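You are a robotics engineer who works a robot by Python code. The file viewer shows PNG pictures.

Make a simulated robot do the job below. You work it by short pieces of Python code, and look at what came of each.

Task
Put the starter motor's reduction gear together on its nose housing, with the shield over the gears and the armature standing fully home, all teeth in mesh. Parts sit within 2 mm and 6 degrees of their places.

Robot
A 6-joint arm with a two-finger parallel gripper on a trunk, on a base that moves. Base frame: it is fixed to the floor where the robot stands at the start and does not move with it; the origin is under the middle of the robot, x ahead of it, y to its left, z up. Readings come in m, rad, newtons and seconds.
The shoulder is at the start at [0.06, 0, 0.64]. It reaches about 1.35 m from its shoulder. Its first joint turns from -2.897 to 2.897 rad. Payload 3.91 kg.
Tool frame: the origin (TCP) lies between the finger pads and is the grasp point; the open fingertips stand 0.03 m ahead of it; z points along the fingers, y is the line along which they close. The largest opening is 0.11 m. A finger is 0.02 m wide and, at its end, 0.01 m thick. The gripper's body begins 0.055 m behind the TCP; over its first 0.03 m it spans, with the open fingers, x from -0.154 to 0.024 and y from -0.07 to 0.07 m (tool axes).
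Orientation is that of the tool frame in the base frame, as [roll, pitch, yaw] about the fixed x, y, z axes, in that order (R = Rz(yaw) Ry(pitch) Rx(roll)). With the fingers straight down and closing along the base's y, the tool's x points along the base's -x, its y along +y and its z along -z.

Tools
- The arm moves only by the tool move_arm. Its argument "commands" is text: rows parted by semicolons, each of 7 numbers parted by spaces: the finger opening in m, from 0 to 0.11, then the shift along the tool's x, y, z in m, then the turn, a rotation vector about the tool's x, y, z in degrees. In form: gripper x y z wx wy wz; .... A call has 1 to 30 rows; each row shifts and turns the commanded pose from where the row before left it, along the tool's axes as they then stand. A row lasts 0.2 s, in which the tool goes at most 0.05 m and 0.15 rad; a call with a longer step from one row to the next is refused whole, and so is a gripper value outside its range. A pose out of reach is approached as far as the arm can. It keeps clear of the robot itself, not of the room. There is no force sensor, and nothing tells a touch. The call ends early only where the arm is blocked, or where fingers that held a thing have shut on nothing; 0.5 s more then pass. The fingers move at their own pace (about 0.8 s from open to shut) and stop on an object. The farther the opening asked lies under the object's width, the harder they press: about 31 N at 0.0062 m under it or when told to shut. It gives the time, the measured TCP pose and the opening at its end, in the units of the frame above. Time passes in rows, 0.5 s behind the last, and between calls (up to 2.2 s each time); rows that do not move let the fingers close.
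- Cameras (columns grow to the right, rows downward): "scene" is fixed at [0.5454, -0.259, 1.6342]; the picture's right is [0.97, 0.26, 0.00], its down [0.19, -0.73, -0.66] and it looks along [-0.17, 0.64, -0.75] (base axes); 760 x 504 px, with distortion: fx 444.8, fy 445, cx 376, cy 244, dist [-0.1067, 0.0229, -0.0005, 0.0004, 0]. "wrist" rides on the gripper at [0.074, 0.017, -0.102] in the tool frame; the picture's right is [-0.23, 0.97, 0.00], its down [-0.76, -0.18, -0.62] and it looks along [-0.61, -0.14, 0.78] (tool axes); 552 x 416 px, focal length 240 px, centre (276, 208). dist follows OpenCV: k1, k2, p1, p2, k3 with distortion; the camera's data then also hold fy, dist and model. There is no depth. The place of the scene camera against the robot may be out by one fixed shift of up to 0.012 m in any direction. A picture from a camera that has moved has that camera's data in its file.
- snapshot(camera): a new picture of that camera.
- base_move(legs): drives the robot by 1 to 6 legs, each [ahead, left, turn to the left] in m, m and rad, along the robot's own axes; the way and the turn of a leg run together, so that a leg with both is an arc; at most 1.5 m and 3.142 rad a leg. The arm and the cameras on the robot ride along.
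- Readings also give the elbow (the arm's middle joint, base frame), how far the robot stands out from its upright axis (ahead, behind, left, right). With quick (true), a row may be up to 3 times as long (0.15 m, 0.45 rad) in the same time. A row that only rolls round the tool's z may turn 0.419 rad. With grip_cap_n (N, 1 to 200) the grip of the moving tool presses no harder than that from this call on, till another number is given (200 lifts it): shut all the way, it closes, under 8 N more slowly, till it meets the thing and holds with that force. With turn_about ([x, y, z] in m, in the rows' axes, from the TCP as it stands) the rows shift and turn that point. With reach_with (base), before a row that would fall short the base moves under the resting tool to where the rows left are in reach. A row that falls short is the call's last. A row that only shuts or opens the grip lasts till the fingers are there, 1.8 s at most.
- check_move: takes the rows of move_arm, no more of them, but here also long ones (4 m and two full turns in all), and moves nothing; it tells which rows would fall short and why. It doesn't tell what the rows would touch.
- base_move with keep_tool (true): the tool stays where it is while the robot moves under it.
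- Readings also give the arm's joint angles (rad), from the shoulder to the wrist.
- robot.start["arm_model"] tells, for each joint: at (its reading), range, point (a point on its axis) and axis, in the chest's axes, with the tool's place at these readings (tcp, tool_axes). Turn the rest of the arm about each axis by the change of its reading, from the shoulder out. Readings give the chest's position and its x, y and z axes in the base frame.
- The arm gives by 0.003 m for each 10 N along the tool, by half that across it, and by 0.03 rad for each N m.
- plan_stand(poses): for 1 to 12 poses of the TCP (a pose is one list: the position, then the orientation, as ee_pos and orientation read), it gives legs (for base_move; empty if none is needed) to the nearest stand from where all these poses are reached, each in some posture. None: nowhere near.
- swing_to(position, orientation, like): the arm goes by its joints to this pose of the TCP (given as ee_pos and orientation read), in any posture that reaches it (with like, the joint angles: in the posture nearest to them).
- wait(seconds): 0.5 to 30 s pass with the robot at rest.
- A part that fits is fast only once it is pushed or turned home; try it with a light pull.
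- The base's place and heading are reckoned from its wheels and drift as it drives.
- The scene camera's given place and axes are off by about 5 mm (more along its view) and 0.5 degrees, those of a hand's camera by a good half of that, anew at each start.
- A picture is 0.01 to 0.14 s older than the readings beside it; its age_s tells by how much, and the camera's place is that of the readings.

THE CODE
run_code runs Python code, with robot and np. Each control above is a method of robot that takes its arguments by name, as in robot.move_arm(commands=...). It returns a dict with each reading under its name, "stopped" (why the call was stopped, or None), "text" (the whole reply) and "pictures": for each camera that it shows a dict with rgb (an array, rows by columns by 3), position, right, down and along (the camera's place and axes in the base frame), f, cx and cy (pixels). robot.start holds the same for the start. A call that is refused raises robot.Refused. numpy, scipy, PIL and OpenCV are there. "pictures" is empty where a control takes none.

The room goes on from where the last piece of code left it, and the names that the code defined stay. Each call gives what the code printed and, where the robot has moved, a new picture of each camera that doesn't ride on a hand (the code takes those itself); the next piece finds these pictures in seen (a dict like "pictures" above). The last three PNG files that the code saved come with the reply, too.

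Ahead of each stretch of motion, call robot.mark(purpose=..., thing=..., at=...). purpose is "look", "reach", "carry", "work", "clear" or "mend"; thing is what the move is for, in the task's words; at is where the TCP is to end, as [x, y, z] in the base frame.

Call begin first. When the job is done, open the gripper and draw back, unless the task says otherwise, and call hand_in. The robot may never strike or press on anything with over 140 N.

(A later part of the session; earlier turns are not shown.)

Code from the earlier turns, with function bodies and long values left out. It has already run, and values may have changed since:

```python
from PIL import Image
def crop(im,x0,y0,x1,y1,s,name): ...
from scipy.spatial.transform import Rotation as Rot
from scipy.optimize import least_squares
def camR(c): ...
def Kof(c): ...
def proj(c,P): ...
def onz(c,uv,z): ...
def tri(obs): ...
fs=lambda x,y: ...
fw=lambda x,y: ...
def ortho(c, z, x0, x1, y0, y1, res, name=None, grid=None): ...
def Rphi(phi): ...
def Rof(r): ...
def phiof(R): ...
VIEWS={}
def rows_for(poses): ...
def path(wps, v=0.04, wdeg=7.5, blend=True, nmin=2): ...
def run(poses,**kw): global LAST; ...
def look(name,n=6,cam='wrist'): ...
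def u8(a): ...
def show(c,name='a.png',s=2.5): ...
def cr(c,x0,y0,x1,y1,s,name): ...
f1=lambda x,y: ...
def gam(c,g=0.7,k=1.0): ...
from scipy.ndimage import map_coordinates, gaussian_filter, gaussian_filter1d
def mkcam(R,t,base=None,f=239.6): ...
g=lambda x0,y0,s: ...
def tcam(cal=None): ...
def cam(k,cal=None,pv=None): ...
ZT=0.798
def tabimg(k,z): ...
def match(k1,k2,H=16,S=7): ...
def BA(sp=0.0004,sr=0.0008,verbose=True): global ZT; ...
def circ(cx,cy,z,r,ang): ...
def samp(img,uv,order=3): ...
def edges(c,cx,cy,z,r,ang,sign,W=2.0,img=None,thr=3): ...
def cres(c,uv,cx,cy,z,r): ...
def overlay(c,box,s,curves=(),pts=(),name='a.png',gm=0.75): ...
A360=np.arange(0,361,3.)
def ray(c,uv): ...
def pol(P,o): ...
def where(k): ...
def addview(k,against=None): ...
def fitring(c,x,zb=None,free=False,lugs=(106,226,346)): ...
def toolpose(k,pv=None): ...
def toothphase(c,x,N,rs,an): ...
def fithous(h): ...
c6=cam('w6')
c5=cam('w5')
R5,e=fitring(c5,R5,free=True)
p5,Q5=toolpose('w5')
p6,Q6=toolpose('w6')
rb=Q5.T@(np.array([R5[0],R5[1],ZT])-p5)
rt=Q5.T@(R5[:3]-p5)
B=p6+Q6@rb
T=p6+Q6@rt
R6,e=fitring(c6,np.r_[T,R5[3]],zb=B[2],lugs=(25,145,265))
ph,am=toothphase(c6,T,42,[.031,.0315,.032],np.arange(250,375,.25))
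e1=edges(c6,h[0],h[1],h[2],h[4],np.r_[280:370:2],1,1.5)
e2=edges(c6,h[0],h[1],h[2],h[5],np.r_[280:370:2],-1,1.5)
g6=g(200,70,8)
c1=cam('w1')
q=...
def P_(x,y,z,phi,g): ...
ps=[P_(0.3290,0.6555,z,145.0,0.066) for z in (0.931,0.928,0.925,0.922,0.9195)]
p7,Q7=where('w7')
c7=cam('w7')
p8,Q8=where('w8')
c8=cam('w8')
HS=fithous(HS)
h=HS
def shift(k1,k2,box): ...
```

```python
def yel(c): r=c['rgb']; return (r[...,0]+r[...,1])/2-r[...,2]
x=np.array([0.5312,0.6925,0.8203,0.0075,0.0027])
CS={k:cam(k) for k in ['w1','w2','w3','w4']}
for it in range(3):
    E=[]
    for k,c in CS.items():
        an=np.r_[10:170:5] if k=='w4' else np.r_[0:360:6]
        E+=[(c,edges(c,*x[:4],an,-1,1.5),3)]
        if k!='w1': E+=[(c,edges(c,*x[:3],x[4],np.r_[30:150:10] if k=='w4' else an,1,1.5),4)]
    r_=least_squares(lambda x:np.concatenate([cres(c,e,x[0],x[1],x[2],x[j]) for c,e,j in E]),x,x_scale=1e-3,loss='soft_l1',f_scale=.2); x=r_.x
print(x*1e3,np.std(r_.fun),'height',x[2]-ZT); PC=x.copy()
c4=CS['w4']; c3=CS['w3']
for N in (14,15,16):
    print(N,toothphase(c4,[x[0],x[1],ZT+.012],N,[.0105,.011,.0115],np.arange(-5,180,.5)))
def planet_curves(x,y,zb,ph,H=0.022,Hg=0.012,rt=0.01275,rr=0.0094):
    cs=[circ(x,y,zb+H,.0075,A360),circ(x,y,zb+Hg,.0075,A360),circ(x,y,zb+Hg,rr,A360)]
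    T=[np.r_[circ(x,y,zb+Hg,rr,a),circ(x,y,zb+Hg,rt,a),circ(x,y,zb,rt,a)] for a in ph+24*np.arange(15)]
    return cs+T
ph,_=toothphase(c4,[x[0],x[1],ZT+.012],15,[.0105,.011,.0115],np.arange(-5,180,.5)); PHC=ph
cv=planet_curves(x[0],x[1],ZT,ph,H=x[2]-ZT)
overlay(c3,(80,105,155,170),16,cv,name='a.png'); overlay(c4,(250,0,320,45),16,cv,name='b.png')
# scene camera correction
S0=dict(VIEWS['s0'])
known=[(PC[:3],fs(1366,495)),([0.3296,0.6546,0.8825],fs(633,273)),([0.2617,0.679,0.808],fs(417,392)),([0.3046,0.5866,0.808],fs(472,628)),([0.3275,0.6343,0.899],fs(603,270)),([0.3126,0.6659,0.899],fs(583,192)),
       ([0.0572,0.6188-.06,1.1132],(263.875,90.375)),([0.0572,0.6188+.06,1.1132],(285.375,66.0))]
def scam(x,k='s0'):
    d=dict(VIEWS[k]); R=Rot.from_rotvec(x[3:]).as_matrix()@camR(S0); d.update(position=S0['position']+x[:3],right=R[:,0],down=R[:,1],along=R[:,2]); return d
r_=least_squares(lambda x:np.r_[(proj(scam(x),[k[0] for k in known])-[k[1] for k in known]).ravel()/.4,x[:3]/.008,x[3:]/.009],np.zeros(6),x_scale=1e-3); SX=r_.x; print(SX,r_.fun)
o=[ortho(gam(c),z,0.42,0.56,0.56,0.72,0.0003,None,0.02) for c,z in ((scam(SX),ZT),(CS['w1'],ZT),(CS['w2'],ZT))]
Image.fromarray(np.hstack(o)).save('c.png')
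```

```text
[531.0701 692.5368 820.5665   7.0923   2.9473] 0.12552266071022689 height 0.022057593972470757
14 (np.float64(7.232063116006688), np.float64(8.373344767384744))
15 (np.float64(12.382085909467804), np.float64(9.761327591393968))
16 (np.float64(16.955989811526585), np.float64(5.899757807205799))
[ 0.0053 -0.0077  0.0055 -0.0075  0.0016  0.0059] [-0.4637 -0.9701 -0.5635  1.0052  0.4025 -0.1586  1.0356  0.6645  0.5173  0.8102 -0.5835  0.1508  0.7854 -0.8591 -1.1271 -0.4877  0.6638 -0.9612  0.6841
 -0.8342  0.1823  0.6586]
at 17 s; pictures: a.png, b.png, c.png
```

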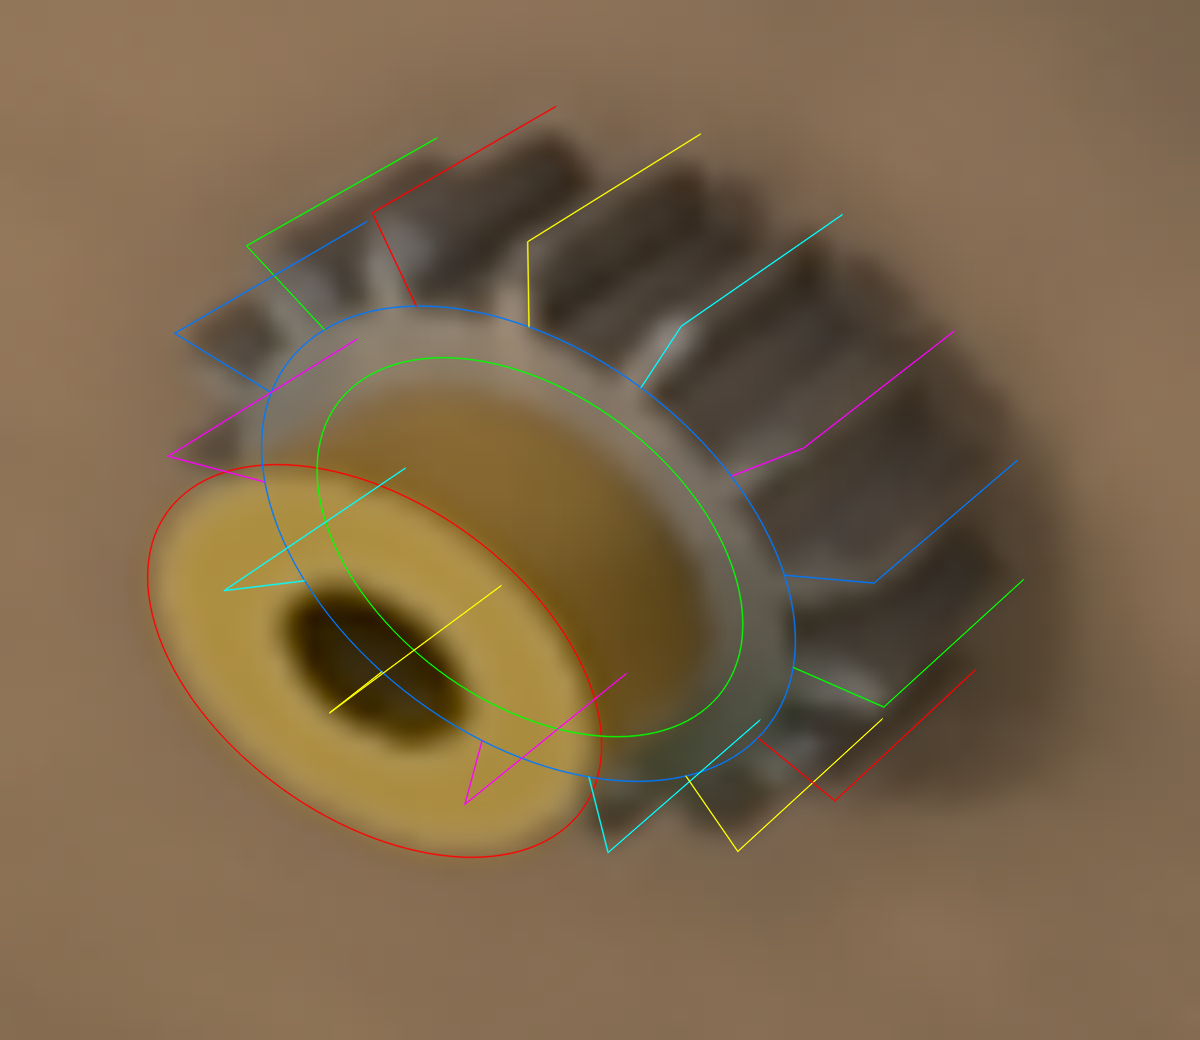

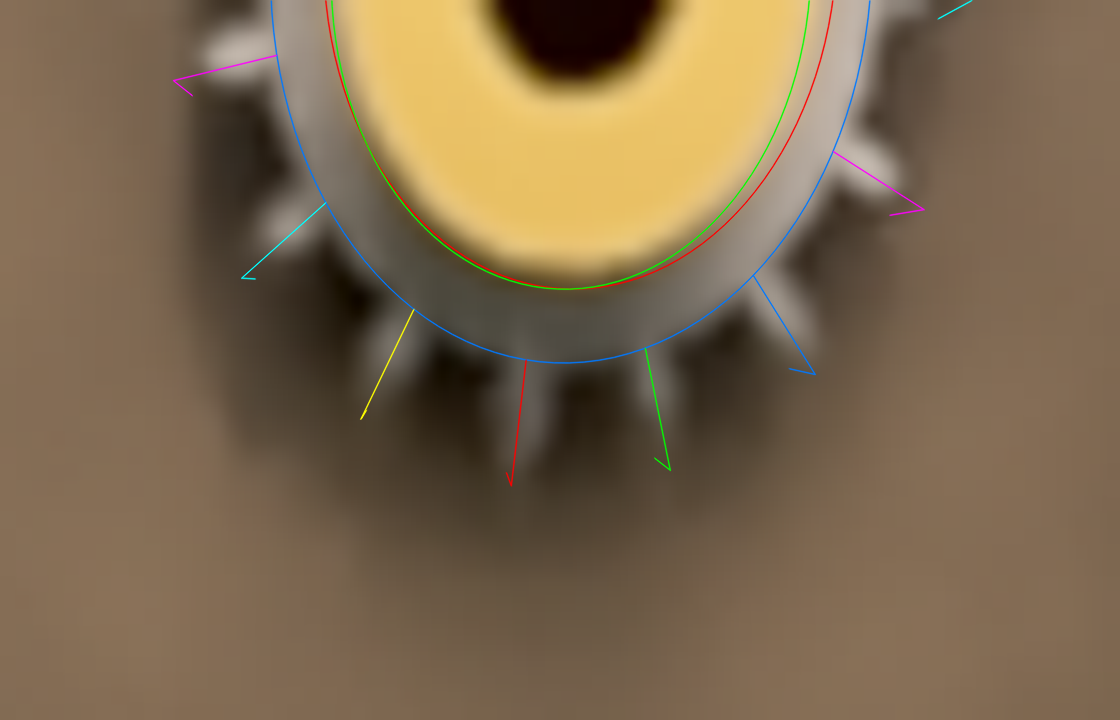

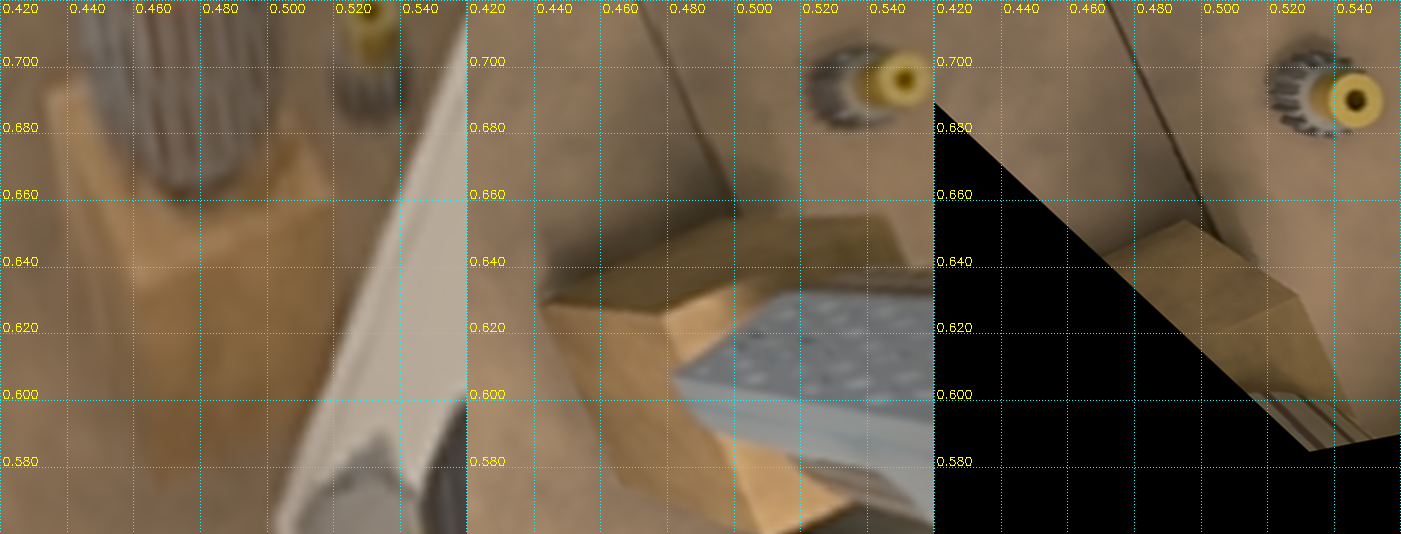

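```python
d=ray(scam(SX),fs(1193,260)); c_=scam(SX); t=(0.6145-c_['position'][1])/d[1]; print('armature top',c_['position']+t*d)
robot.mark(purpose='clear',thing='ring gear',at=[0.329,0.6555,0.95])
r=run([P_(0.3290,0.6555,0.921,145,0.066),P_(0.3290,0.6555,0.921,145,0.086),P_(0.3290,0.6555,0.932,145,0.086),P_(0.3290,0.6555,0.952,145,0.086)])
c=look('w9')
robot.mark(purpose='reach',thing='planet gear',at=[0.531,0.6925,0.845])
ps=path([(0.36,0.665,0.975,137,0.06),(0.50,0.70,0.965,106,0.036),(0.5305,0.6925,0.925,102,0.036),(0.5305,0.6925,0.872,102,0.036)],v=0.035)
print(len(ps),robot.check_move(commands=rows_for(ps))['text'])
r=run(ps)
c=look('w10'); look('s10',cam='scene'); show(gam(c),'a.png'); cr(VIEWS['s10'],410,110,510,210,10,'b.png'); cr(gam(VIEWS['w9']),200,70,355,225,7,'c.png')
```

```text
armature top [0.4815 0.6145 0.9507]
t 18.5 stopped None pos [0.3298, 0.6548, 0.9541] err mm [ 0.8 -0.7  2.1] phi 145.28 rot err deg [-0.03  0.02  0.28] w 0.0862
11 every row is in reach
t 21.3 stopped None pos [0.5321, 0.6922, 0.8726] err mm [ 1.6 -0.3  0.6] phi 101.96 rot err deg [-0.03 -0.16 -0.04] w 0.0353
at 21 s; pictures: scene, a.png, b.png, c.png
```

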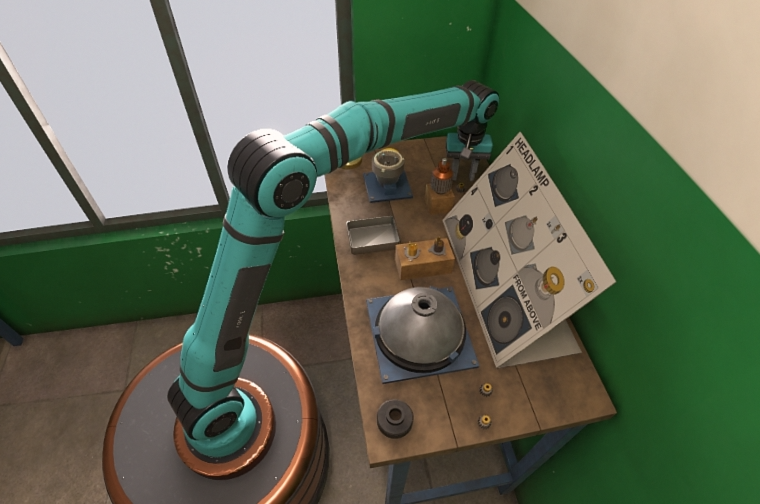

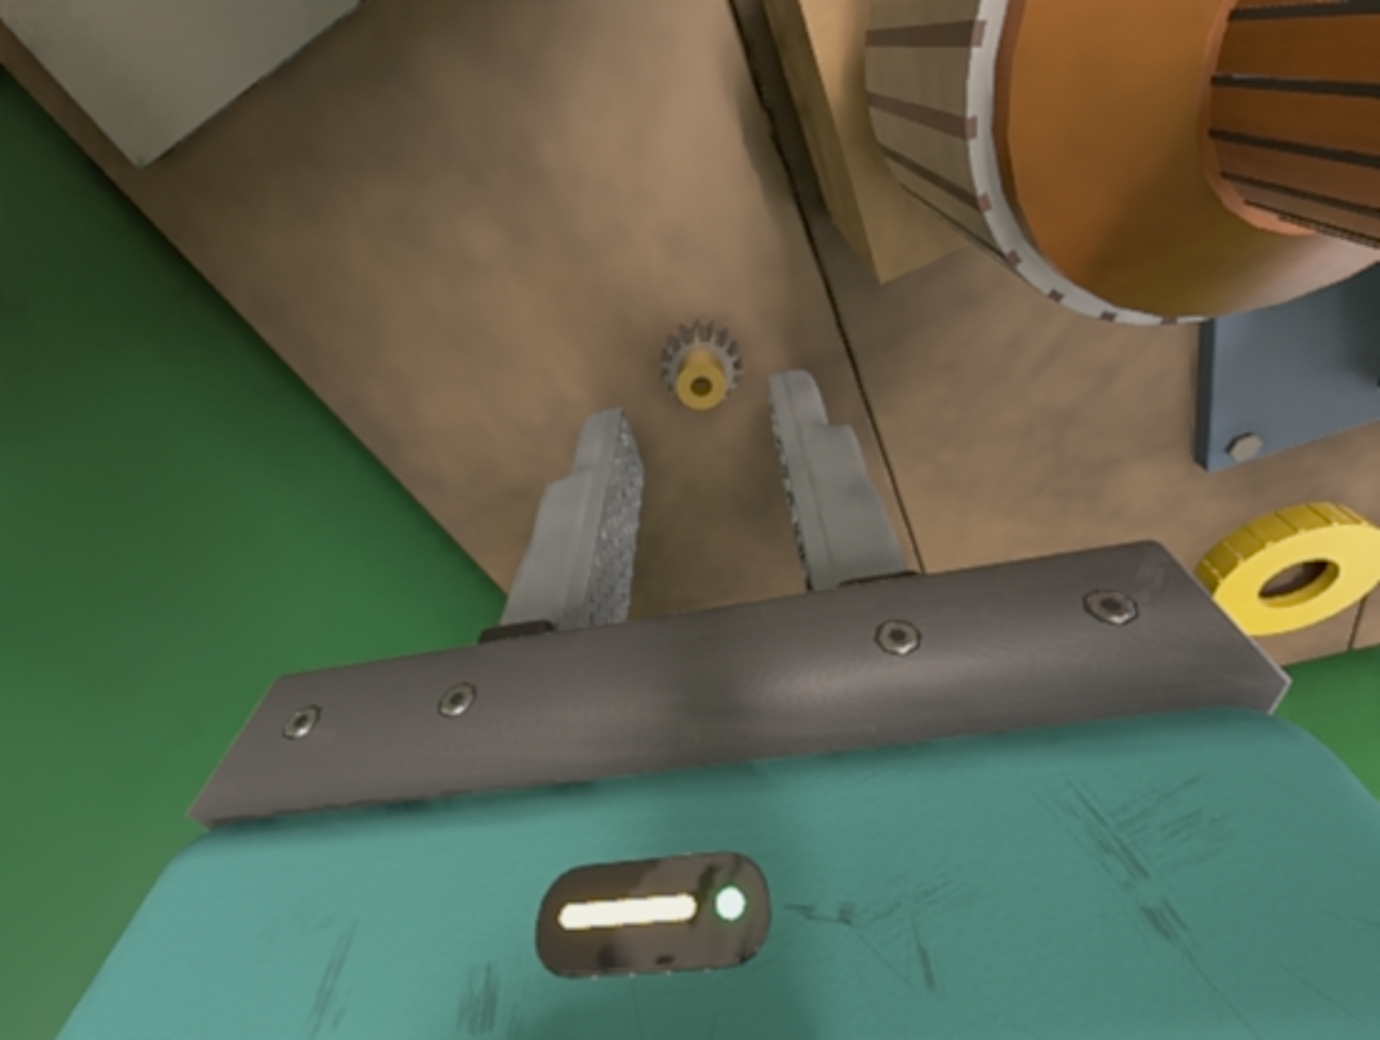

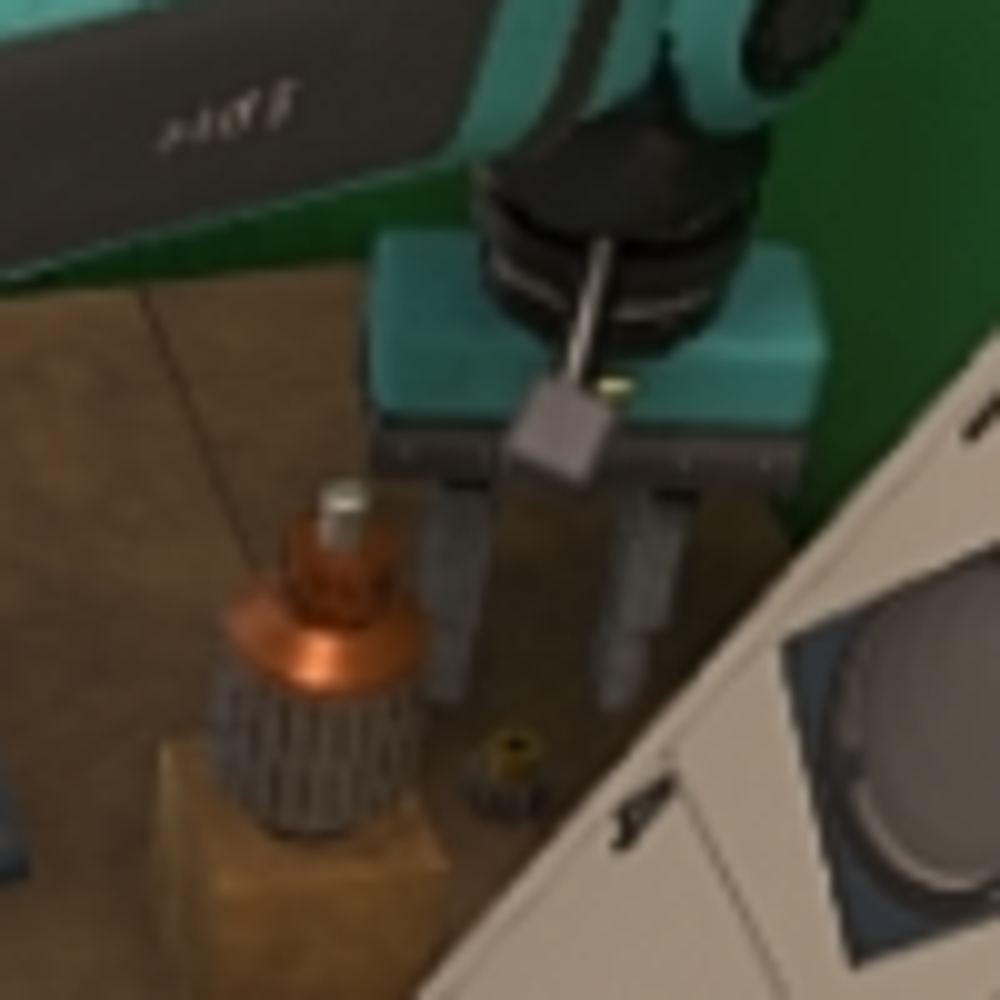

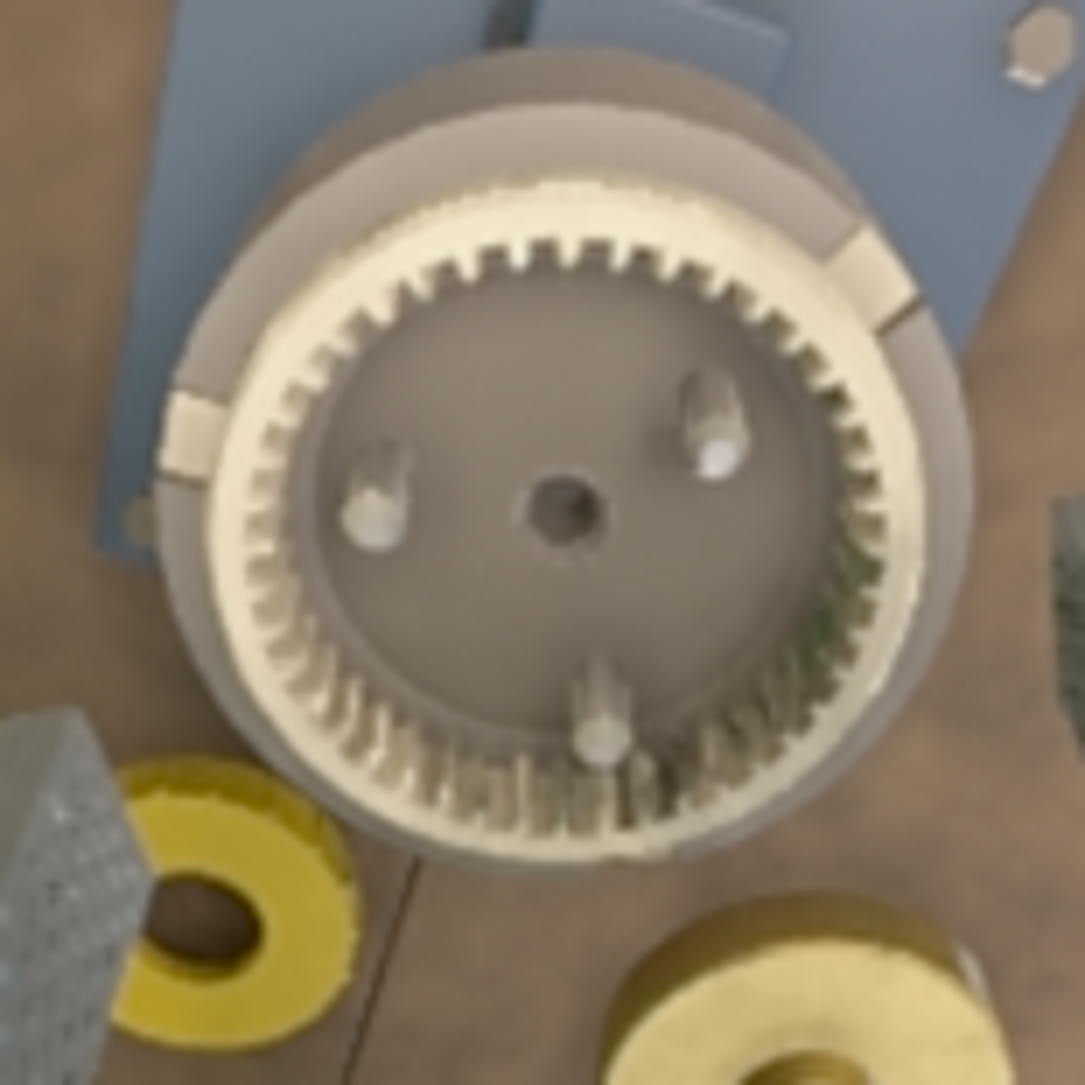

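```python
addview('w9',['w1','w6','w8']); addview('w10',['w1','w2','w3','w4','w5','w9'])
BA(0.0006,0.001,False); where('w9'); where('w10')
def fithub(c,x,an=np.r_[0:360:6],n=2,hole=True):
    x=np.array(x,float)
    for it in range(4):
        W=3 if it<2 else 1.2
        E=[(edges(c,*x[:4],an,-1,W),3)]+([(edges(c,*x[:3],x[4],np.r_[0:360:10],1,min(W,2)),4)] if hole else [])
        f=lambda y:(lambda x:np.concatenate([cres(c,e,x[0],x[1],x[2],x[j]) for e,j in E]))(np.r_[y[:2],x[2],y[2:]] if it>1 else np.r_[y[:2],x[2:]])
        r_=least_squares(f,np.r_[x[:2],x[3:]],x_scale=1e-3,loss='soft_l1',f_scale=.15); x[:2]=r_.x[:2]; x[3:]=r_.x[2:]
    return x,np.std(r_.fun)
c10=cam('w10'); x,e=fithub(c10,[PC[0],PC[1],ZT+.022,.007,.003]); print(x*1e3,e)
for k in ['w2','w3']: print(fithub(cam(k),x)[0]*1e3)
print(toothphase(cam('w4'),[x[0],x[1],ZT+.013],15,[.0105,.011,.0115],np.arange(-5,180,.5)))
print(toothphase(c10,[x[0],x[1],ZT+.013],15,[.0102,.0106,.011],np.arange(160,380,.5)))
print(toothphase(cam('w3'),[x[0],x[1],ZT+.013],15,[.0102,.0106,.011],np.arange(80,260,.5)))
def planet_curves(x,y,zb,ph,H=0.022,Hg=0.013,rt=0.0123,rr=0.0095):
    cs=[circ(x,y,zb+H,.007,A360),circ(x,y,zb+Hg,.007,A360),circ(x,y,zb+Hg,rr,A360)]
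    T=[np.r_[circ(x,y,zb+Hg,rr,a),circ(x,y,zb+Hg,rt-.001,a),circ(x,y,zb+Hg-.0015,rt,a),circ(x,y,zb+.0015,rt,a)] for a in ph+24*np.arange(15)]
    return cs+T
overlay(c10,(240,115,320,195),14,planet_curves(x[0],x[1],ZT,PHC),name='a.png')
PC=x
HS=fithous(HS); h=HS; print(h)
def pin_curves(h,a0=25,R=0.02025,zt=0.0165,zs=0.0135):
    o=[]
    for a in a0+np.array([0,120,240]):
        q=circ(h[0],h[1],0,R,a)[0]
        o+=[circ(q[0],q[1],h[3],.0026,A360),circ(q[0],q[1],h[3]+zs,.0026,A360),circ(q[0],q[1],h[3]+zt,.0016,A360)]
    return o+[circ(h[0],h[1],h[3],.0045,A360),circ(h[0],h[1],h[3]+.0142,.0367,A360),circ(h[0],h[1],h[2],.043,A360)]
overlay(cam('w8'),(230,125,330,215),12,pin_curves(h),name='b.png');
overlay(cam('w1'),(222,65,302,140),14,pin_curves(h),name='c.png');
```

```text
w9 {'w1': 60, 'w6': 60, 'w8': 60}
w10 {'w1': 48, 'w2': 60, 'w3': 56, 'w4': 38, 'w5': 26, 'w9': 52}
dt mm [ 1.317  -1.5041 -2.9858] [0.2938 0.1784 0.6494] dr deg [0.3443 0.0664 0.0174] [0.0262 0.0287 0.0748] f 239.73065021302298 ZT 0.7986183881786191 0.0007010880167628736
w9 [ 0.6062 -0.0847 -0.1934] [ 0.0187  0.0078 -0.0513]
w10 [-0.4133  0.3469  0.0527] [-0.0894  0.0033  0.0523]
w9 TCP [0.3297 0.6551 0.9542] -cmd mm [ 0.71 -0.44  2.16] phi 145.18 tilt deg [-0.03  0.06  0.  ] tip [0.3297 0.655  0.9242]
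w10 TCP [0.5312 0.6927 0.8731] -cmd mm [0.69 0.2  1.06] phi 102.05 tilt deg [-0.16 -0.25  0.  ] tip [0.5313 0.6926 0.8431]
[530.9961 692.5211 820.6184   7.1215   3.0245] 0.15173559247908747
[531.0272 692.409  820.6184   7.1439   2.8837]
[531.0723 692.3533 820.6184   7.1086   3.0173]
(np.float64(12.239477598159233), np.float64(9.16984185806138))
(np.float64(11.869075269470487), np.float64(4.135453888100342))
(np.float64(13.97547147466539), np.float64(5.9678834380289))
[0.3296 0.6545 0.891  0.8832 0.0376 0.0433 0.0274]
at 21 s; pictures: a.png, b.png, c.png
```

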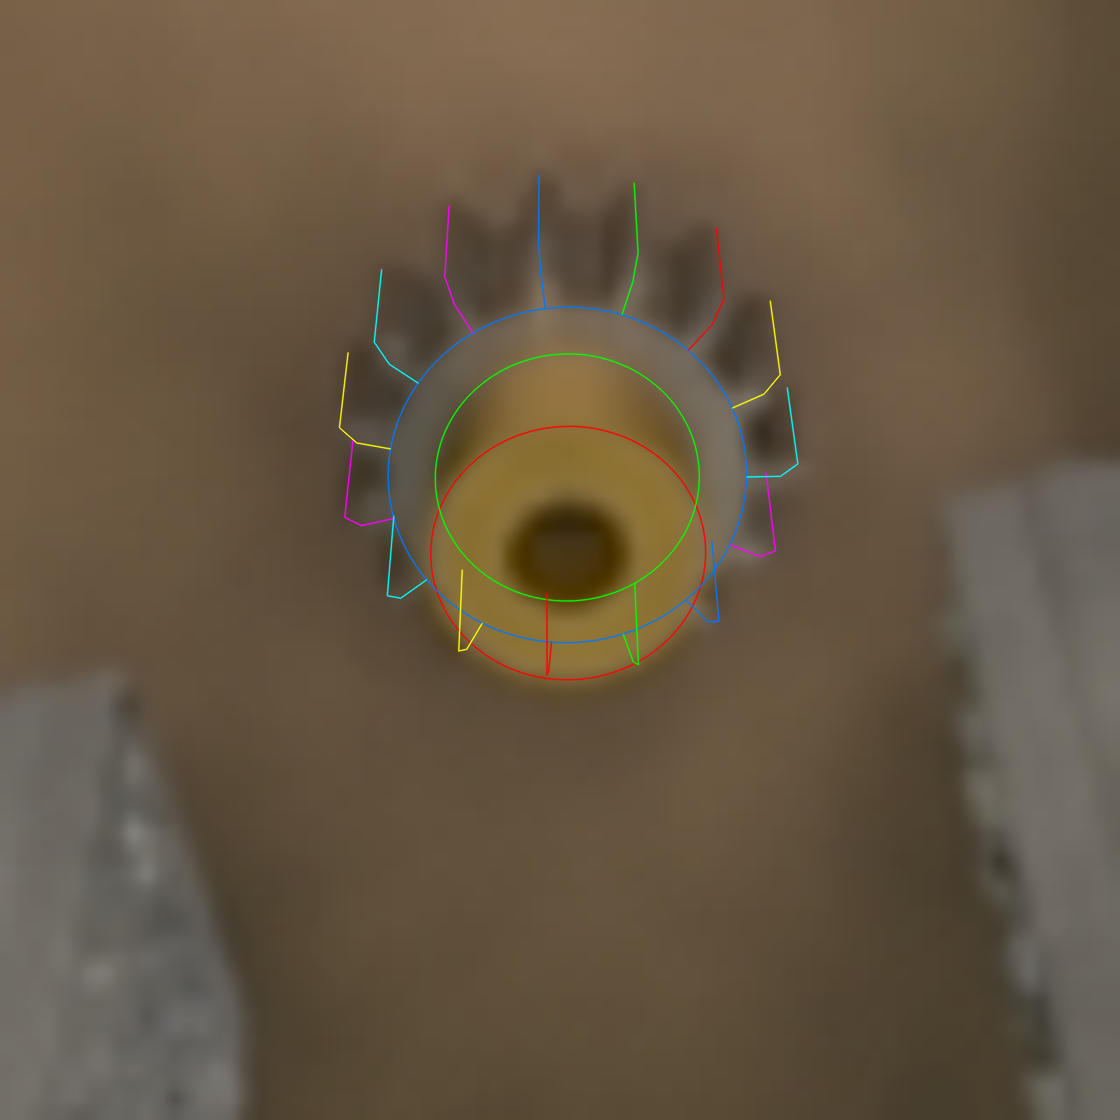

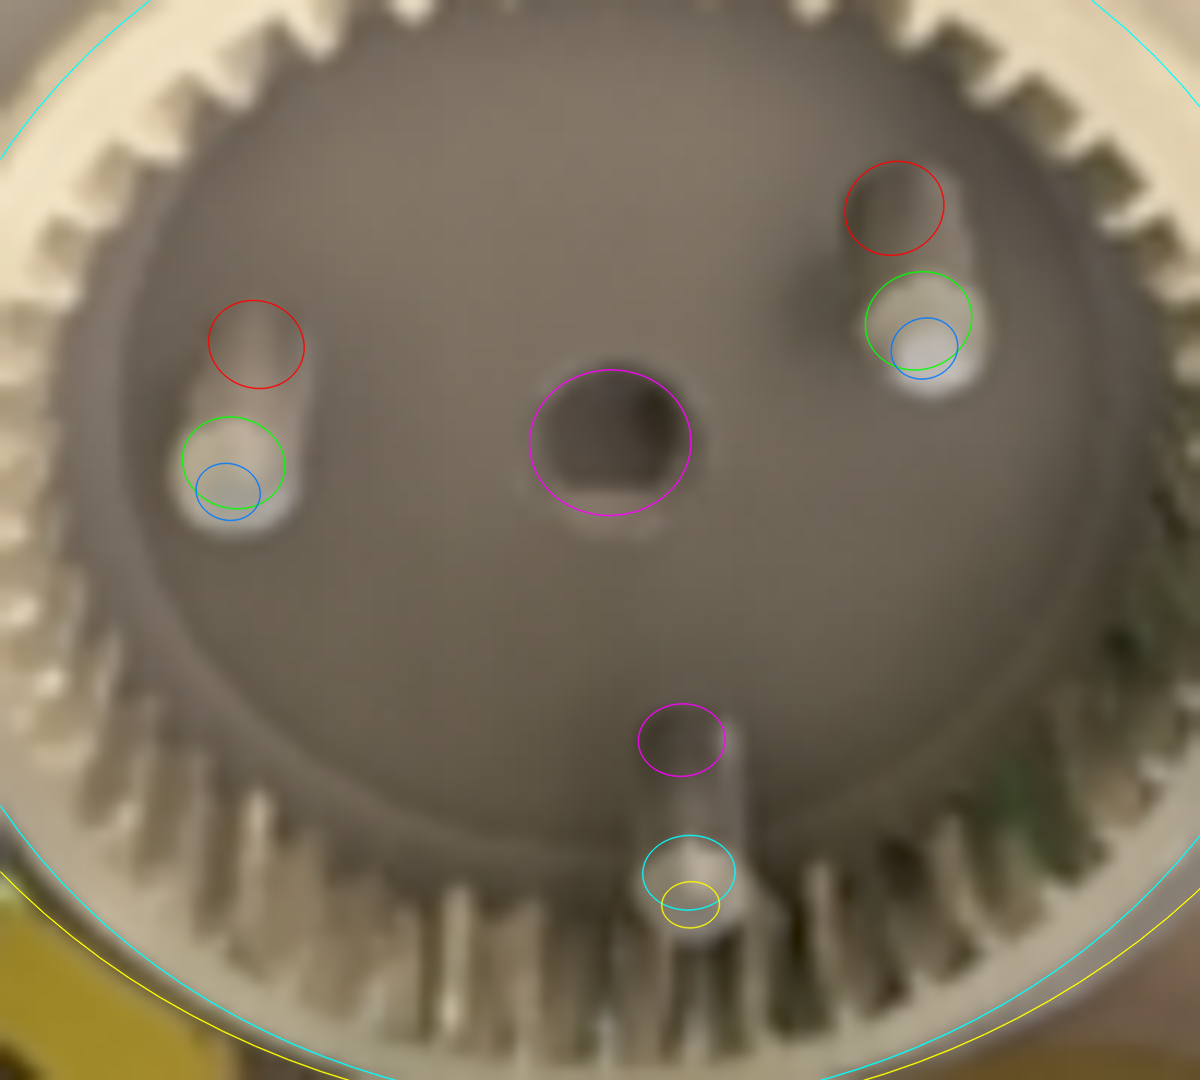

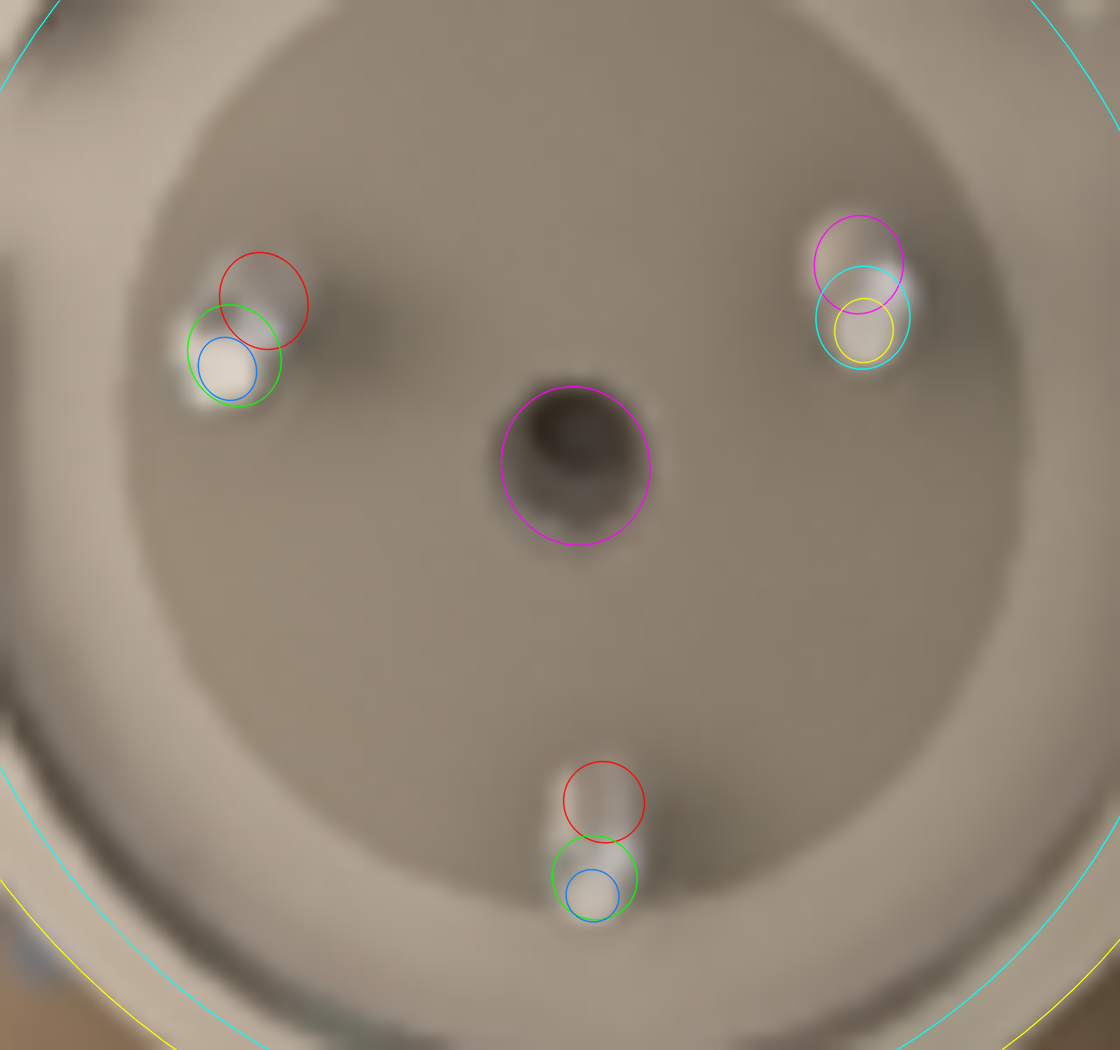

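```python
ps=path([(0.5306,0.6925,0.8436,102,0.026)],v=0.015)
ps.append((ps[-1][0],ps[-1][1],0.0))
r=run(ps,grip_cap_n=20)
c=look('w11'); addview('w11',['w3','w4','w10']); BA(0.0006,0.001,False); pt,Rt=where('w11')
c11=cam('w11')
x,e=fithub(c11,PC,an=np.r_[40:150:5,225:330:5]); print(x*1e3,e)
print(toothphase(c11,[x[0],x[1],ZT+.013],15,[.0102,.0106,.011],np.arange(200,340,.5)))
overlay(c11,(240,125,320,205),14,planet_curves(x[0],x[1],ZT,12.2),name='a.png',gm=.6); overlay(c11,(240,125,320,205),14,name='b.png',gm=.6);
```

```text
t 23.9 stopped None pos [0.531, 0.6912, 0.8457] err mm [ 0.4 -1.3  2.1] phi 102.02 rot err deg [-0.06 -0.28  0.02] w 0.0129
w11 {'w3': 60, 'w4': 25, 'w10': 60}
dt mm [ 1.2417 -1.4934 -2.944 ] [0.2931 0.1772 0.6487] dr deg [0.3459 0.0795 0.033 ] [0.0252 0.0283 0.0743] f 239.65932980779002 ZT 0.7984595456240884 0.0006950928917412204
w10 [-0.3098  0.1714  0.0639] [-0.1047 -0.0027  0.0374]
w11 [-0.3864  1.2131  0.3038] [ 0.0164 -0.0067  0.0305]
w11 TCP [0.5305 0.6928 0.8459] -cmd mm [-0.08  0.31  2.3 ] phi 102.00 tilt deg [ 0.01 -0.25  0.  ] tip [0.5307 0.6928 0.8159]
[530.3784 692.5415 820.6184   7.0109   3.0753] 0.13057625092204997
(np.float64(12.146770275519255), np.float64(1.9470156436651553))
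at 24 s; pictures: scene, a.png, b.png
```

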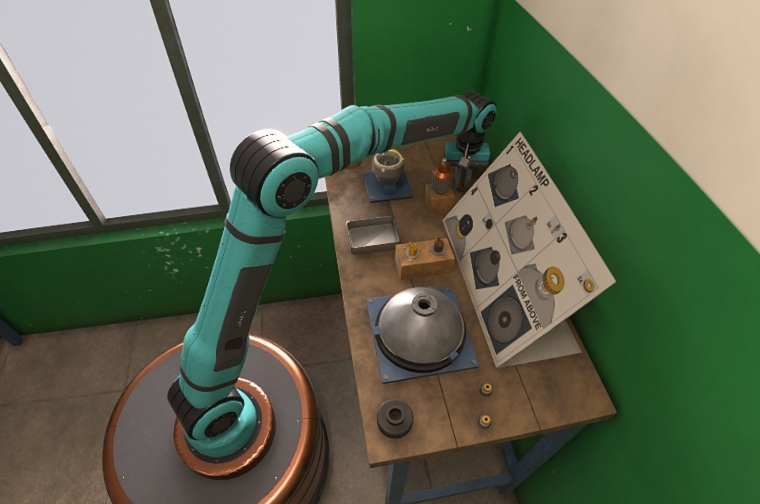

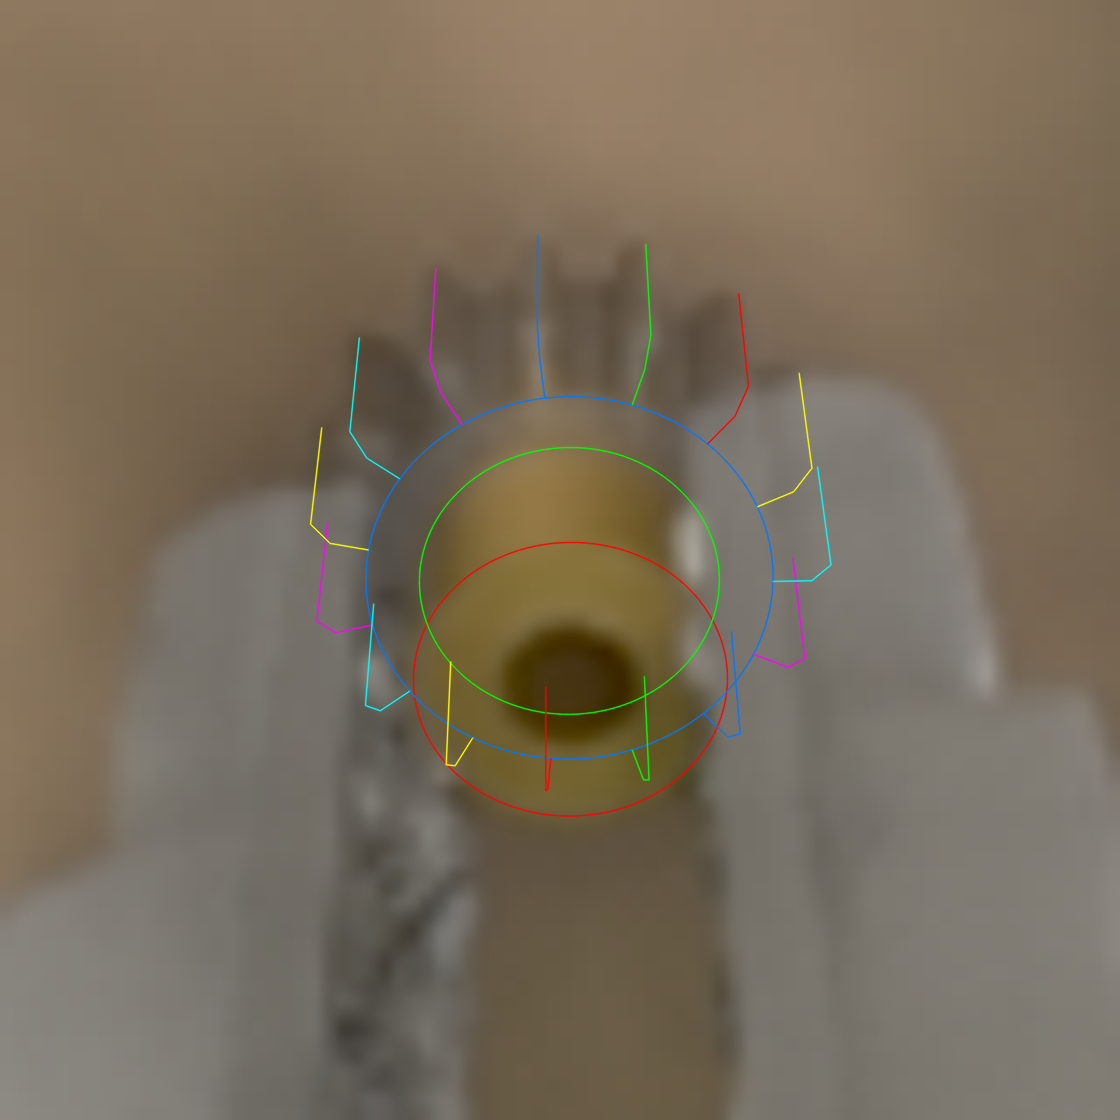

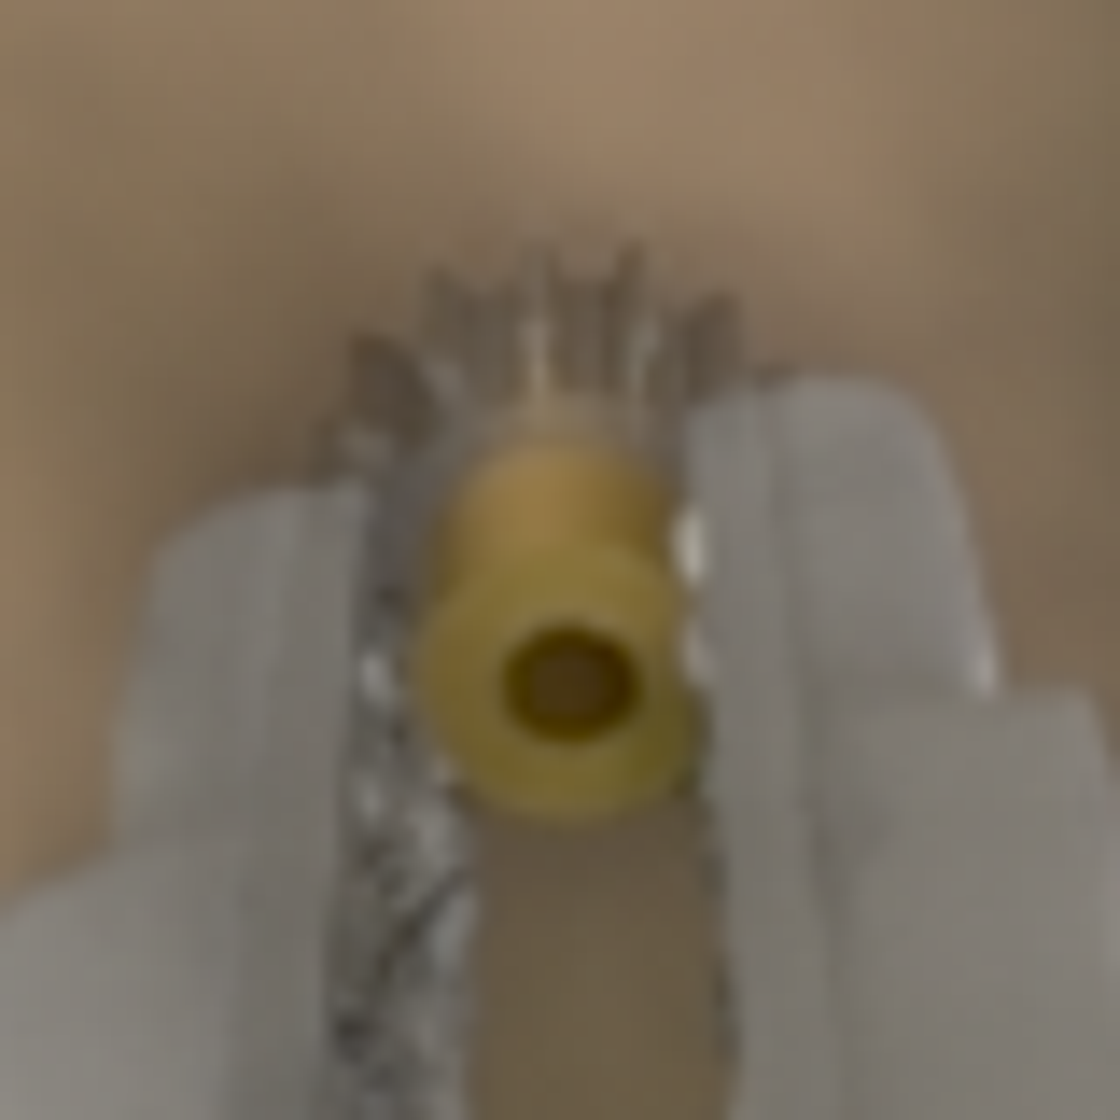

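```python
def inhand(k,x,ph,H=0.022):
    pt,Rt=toolpose(k)
    return {'b':Rt.T@(np.array([x[0],x[1],ZT])-pt),'t':Rt.T@(np.array([x[0],x[1],ZT+H])-pt),'ph':ph-phiof(Rt),'k':k}
IH=inhand('w11',x,12.3); print(IH)
def pin(a): return circ(HS[0],HS[1],HS[3],0.02025,a)[0]
q=pin(265); print(q)
robot.mark(purpose='carry',thing='planet gear',at=[round(q[0],4),round(q[1],4),0.931])
X,Y=q[0]-0.0002,q[1]+0.0004
ps=path([(0.5306,0.6925,0.93,102,0),(0.50,0.695,0.98,104,0),(0.41,0.672,0.99,111,0),(X,Y,0.98,114.6,0),(X,Y,0.9505,114.6,0)],v=0.033)
print(len(ps),robot.check_move(commands=rows_for(ps))['text'])
r=run(ps)
def report(k,a,against):
    look(k); addview(k,against); BA(0.0006,0.001,False); pt,Rt=where(k)
    global HS; HS=fithous(HS)
    B=pt+Rt@IH['b']; print('bottom',B,'pin-bottom mm',(pin(a)-B)*1e3,'phase',(IH['ph']+phiof(Rt))%24,'slip px',shift(IH['k'],k,(273,166,289,182)))
    c=cam(k)
    overlay(c,(205,100,355,250),8,planet_curves(B[0],B[1],B[2],IH['ph']+phiof(Rt))+pin_curves(HS,zt=.017),name='a.png'); overlay(c,(205,100,355,250),8,name='b.png')
    return B
B=report('w12',265,['w1','w6','w9','w10'])
```

```text
{'b': array([0.0002, 0.0004, 0.0474]), 't': array([0.0002, 0.0003, 0.0254]), 'ph': np.float64(-89.70197752978973), 'k': 'w11'}
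[0.3278 0.6343 0.8832]
13 every row is in reach
t 27.0 stopped None pos [0.3278, 0.6336, 0.9526] err mm [ 0.15 -1.14  2.1 ] phi 114.68 rot err deg [-0.22 -0.06  0.08] w 0.0129
w12 {'w1': 60, 'w6': 60, 'w9': 60, 'w10': 44}
dt mm [ 1.281  -1.4799 -2.9783] [0.2855 0.174  0.6446] dr deg [0.3493 0.0758 0.0377] [0.0243 0.0266 0.0725] f 239.67192068123845 ZT 0.7984437560465769 0.0006893484498711758
w11 [-0.435   1.1761  0.2694] [ 0.016  -0.0042  0.0288]
w12 [0.7211 0.2572 0.1692] [ 0.026  -0.033   0.0306]
w12 TCP [0.3282 0.6343 0.9524] -cmd mm [ 0.56 -0.41  1.94] phi 114.65 tilt deg [-0.15 -0.17  0.  ] tip [0.3283 0.6342 0.9224]
bottom [0.3281 0.6338 0.905 ] pin-bottom mm [ -0.3065   0.4181 -21.9052] phase 0.9471348164838389 slip px [ 0.0587 -0.2855]
at 27 s; pictures: scene, a.png, b.png
```

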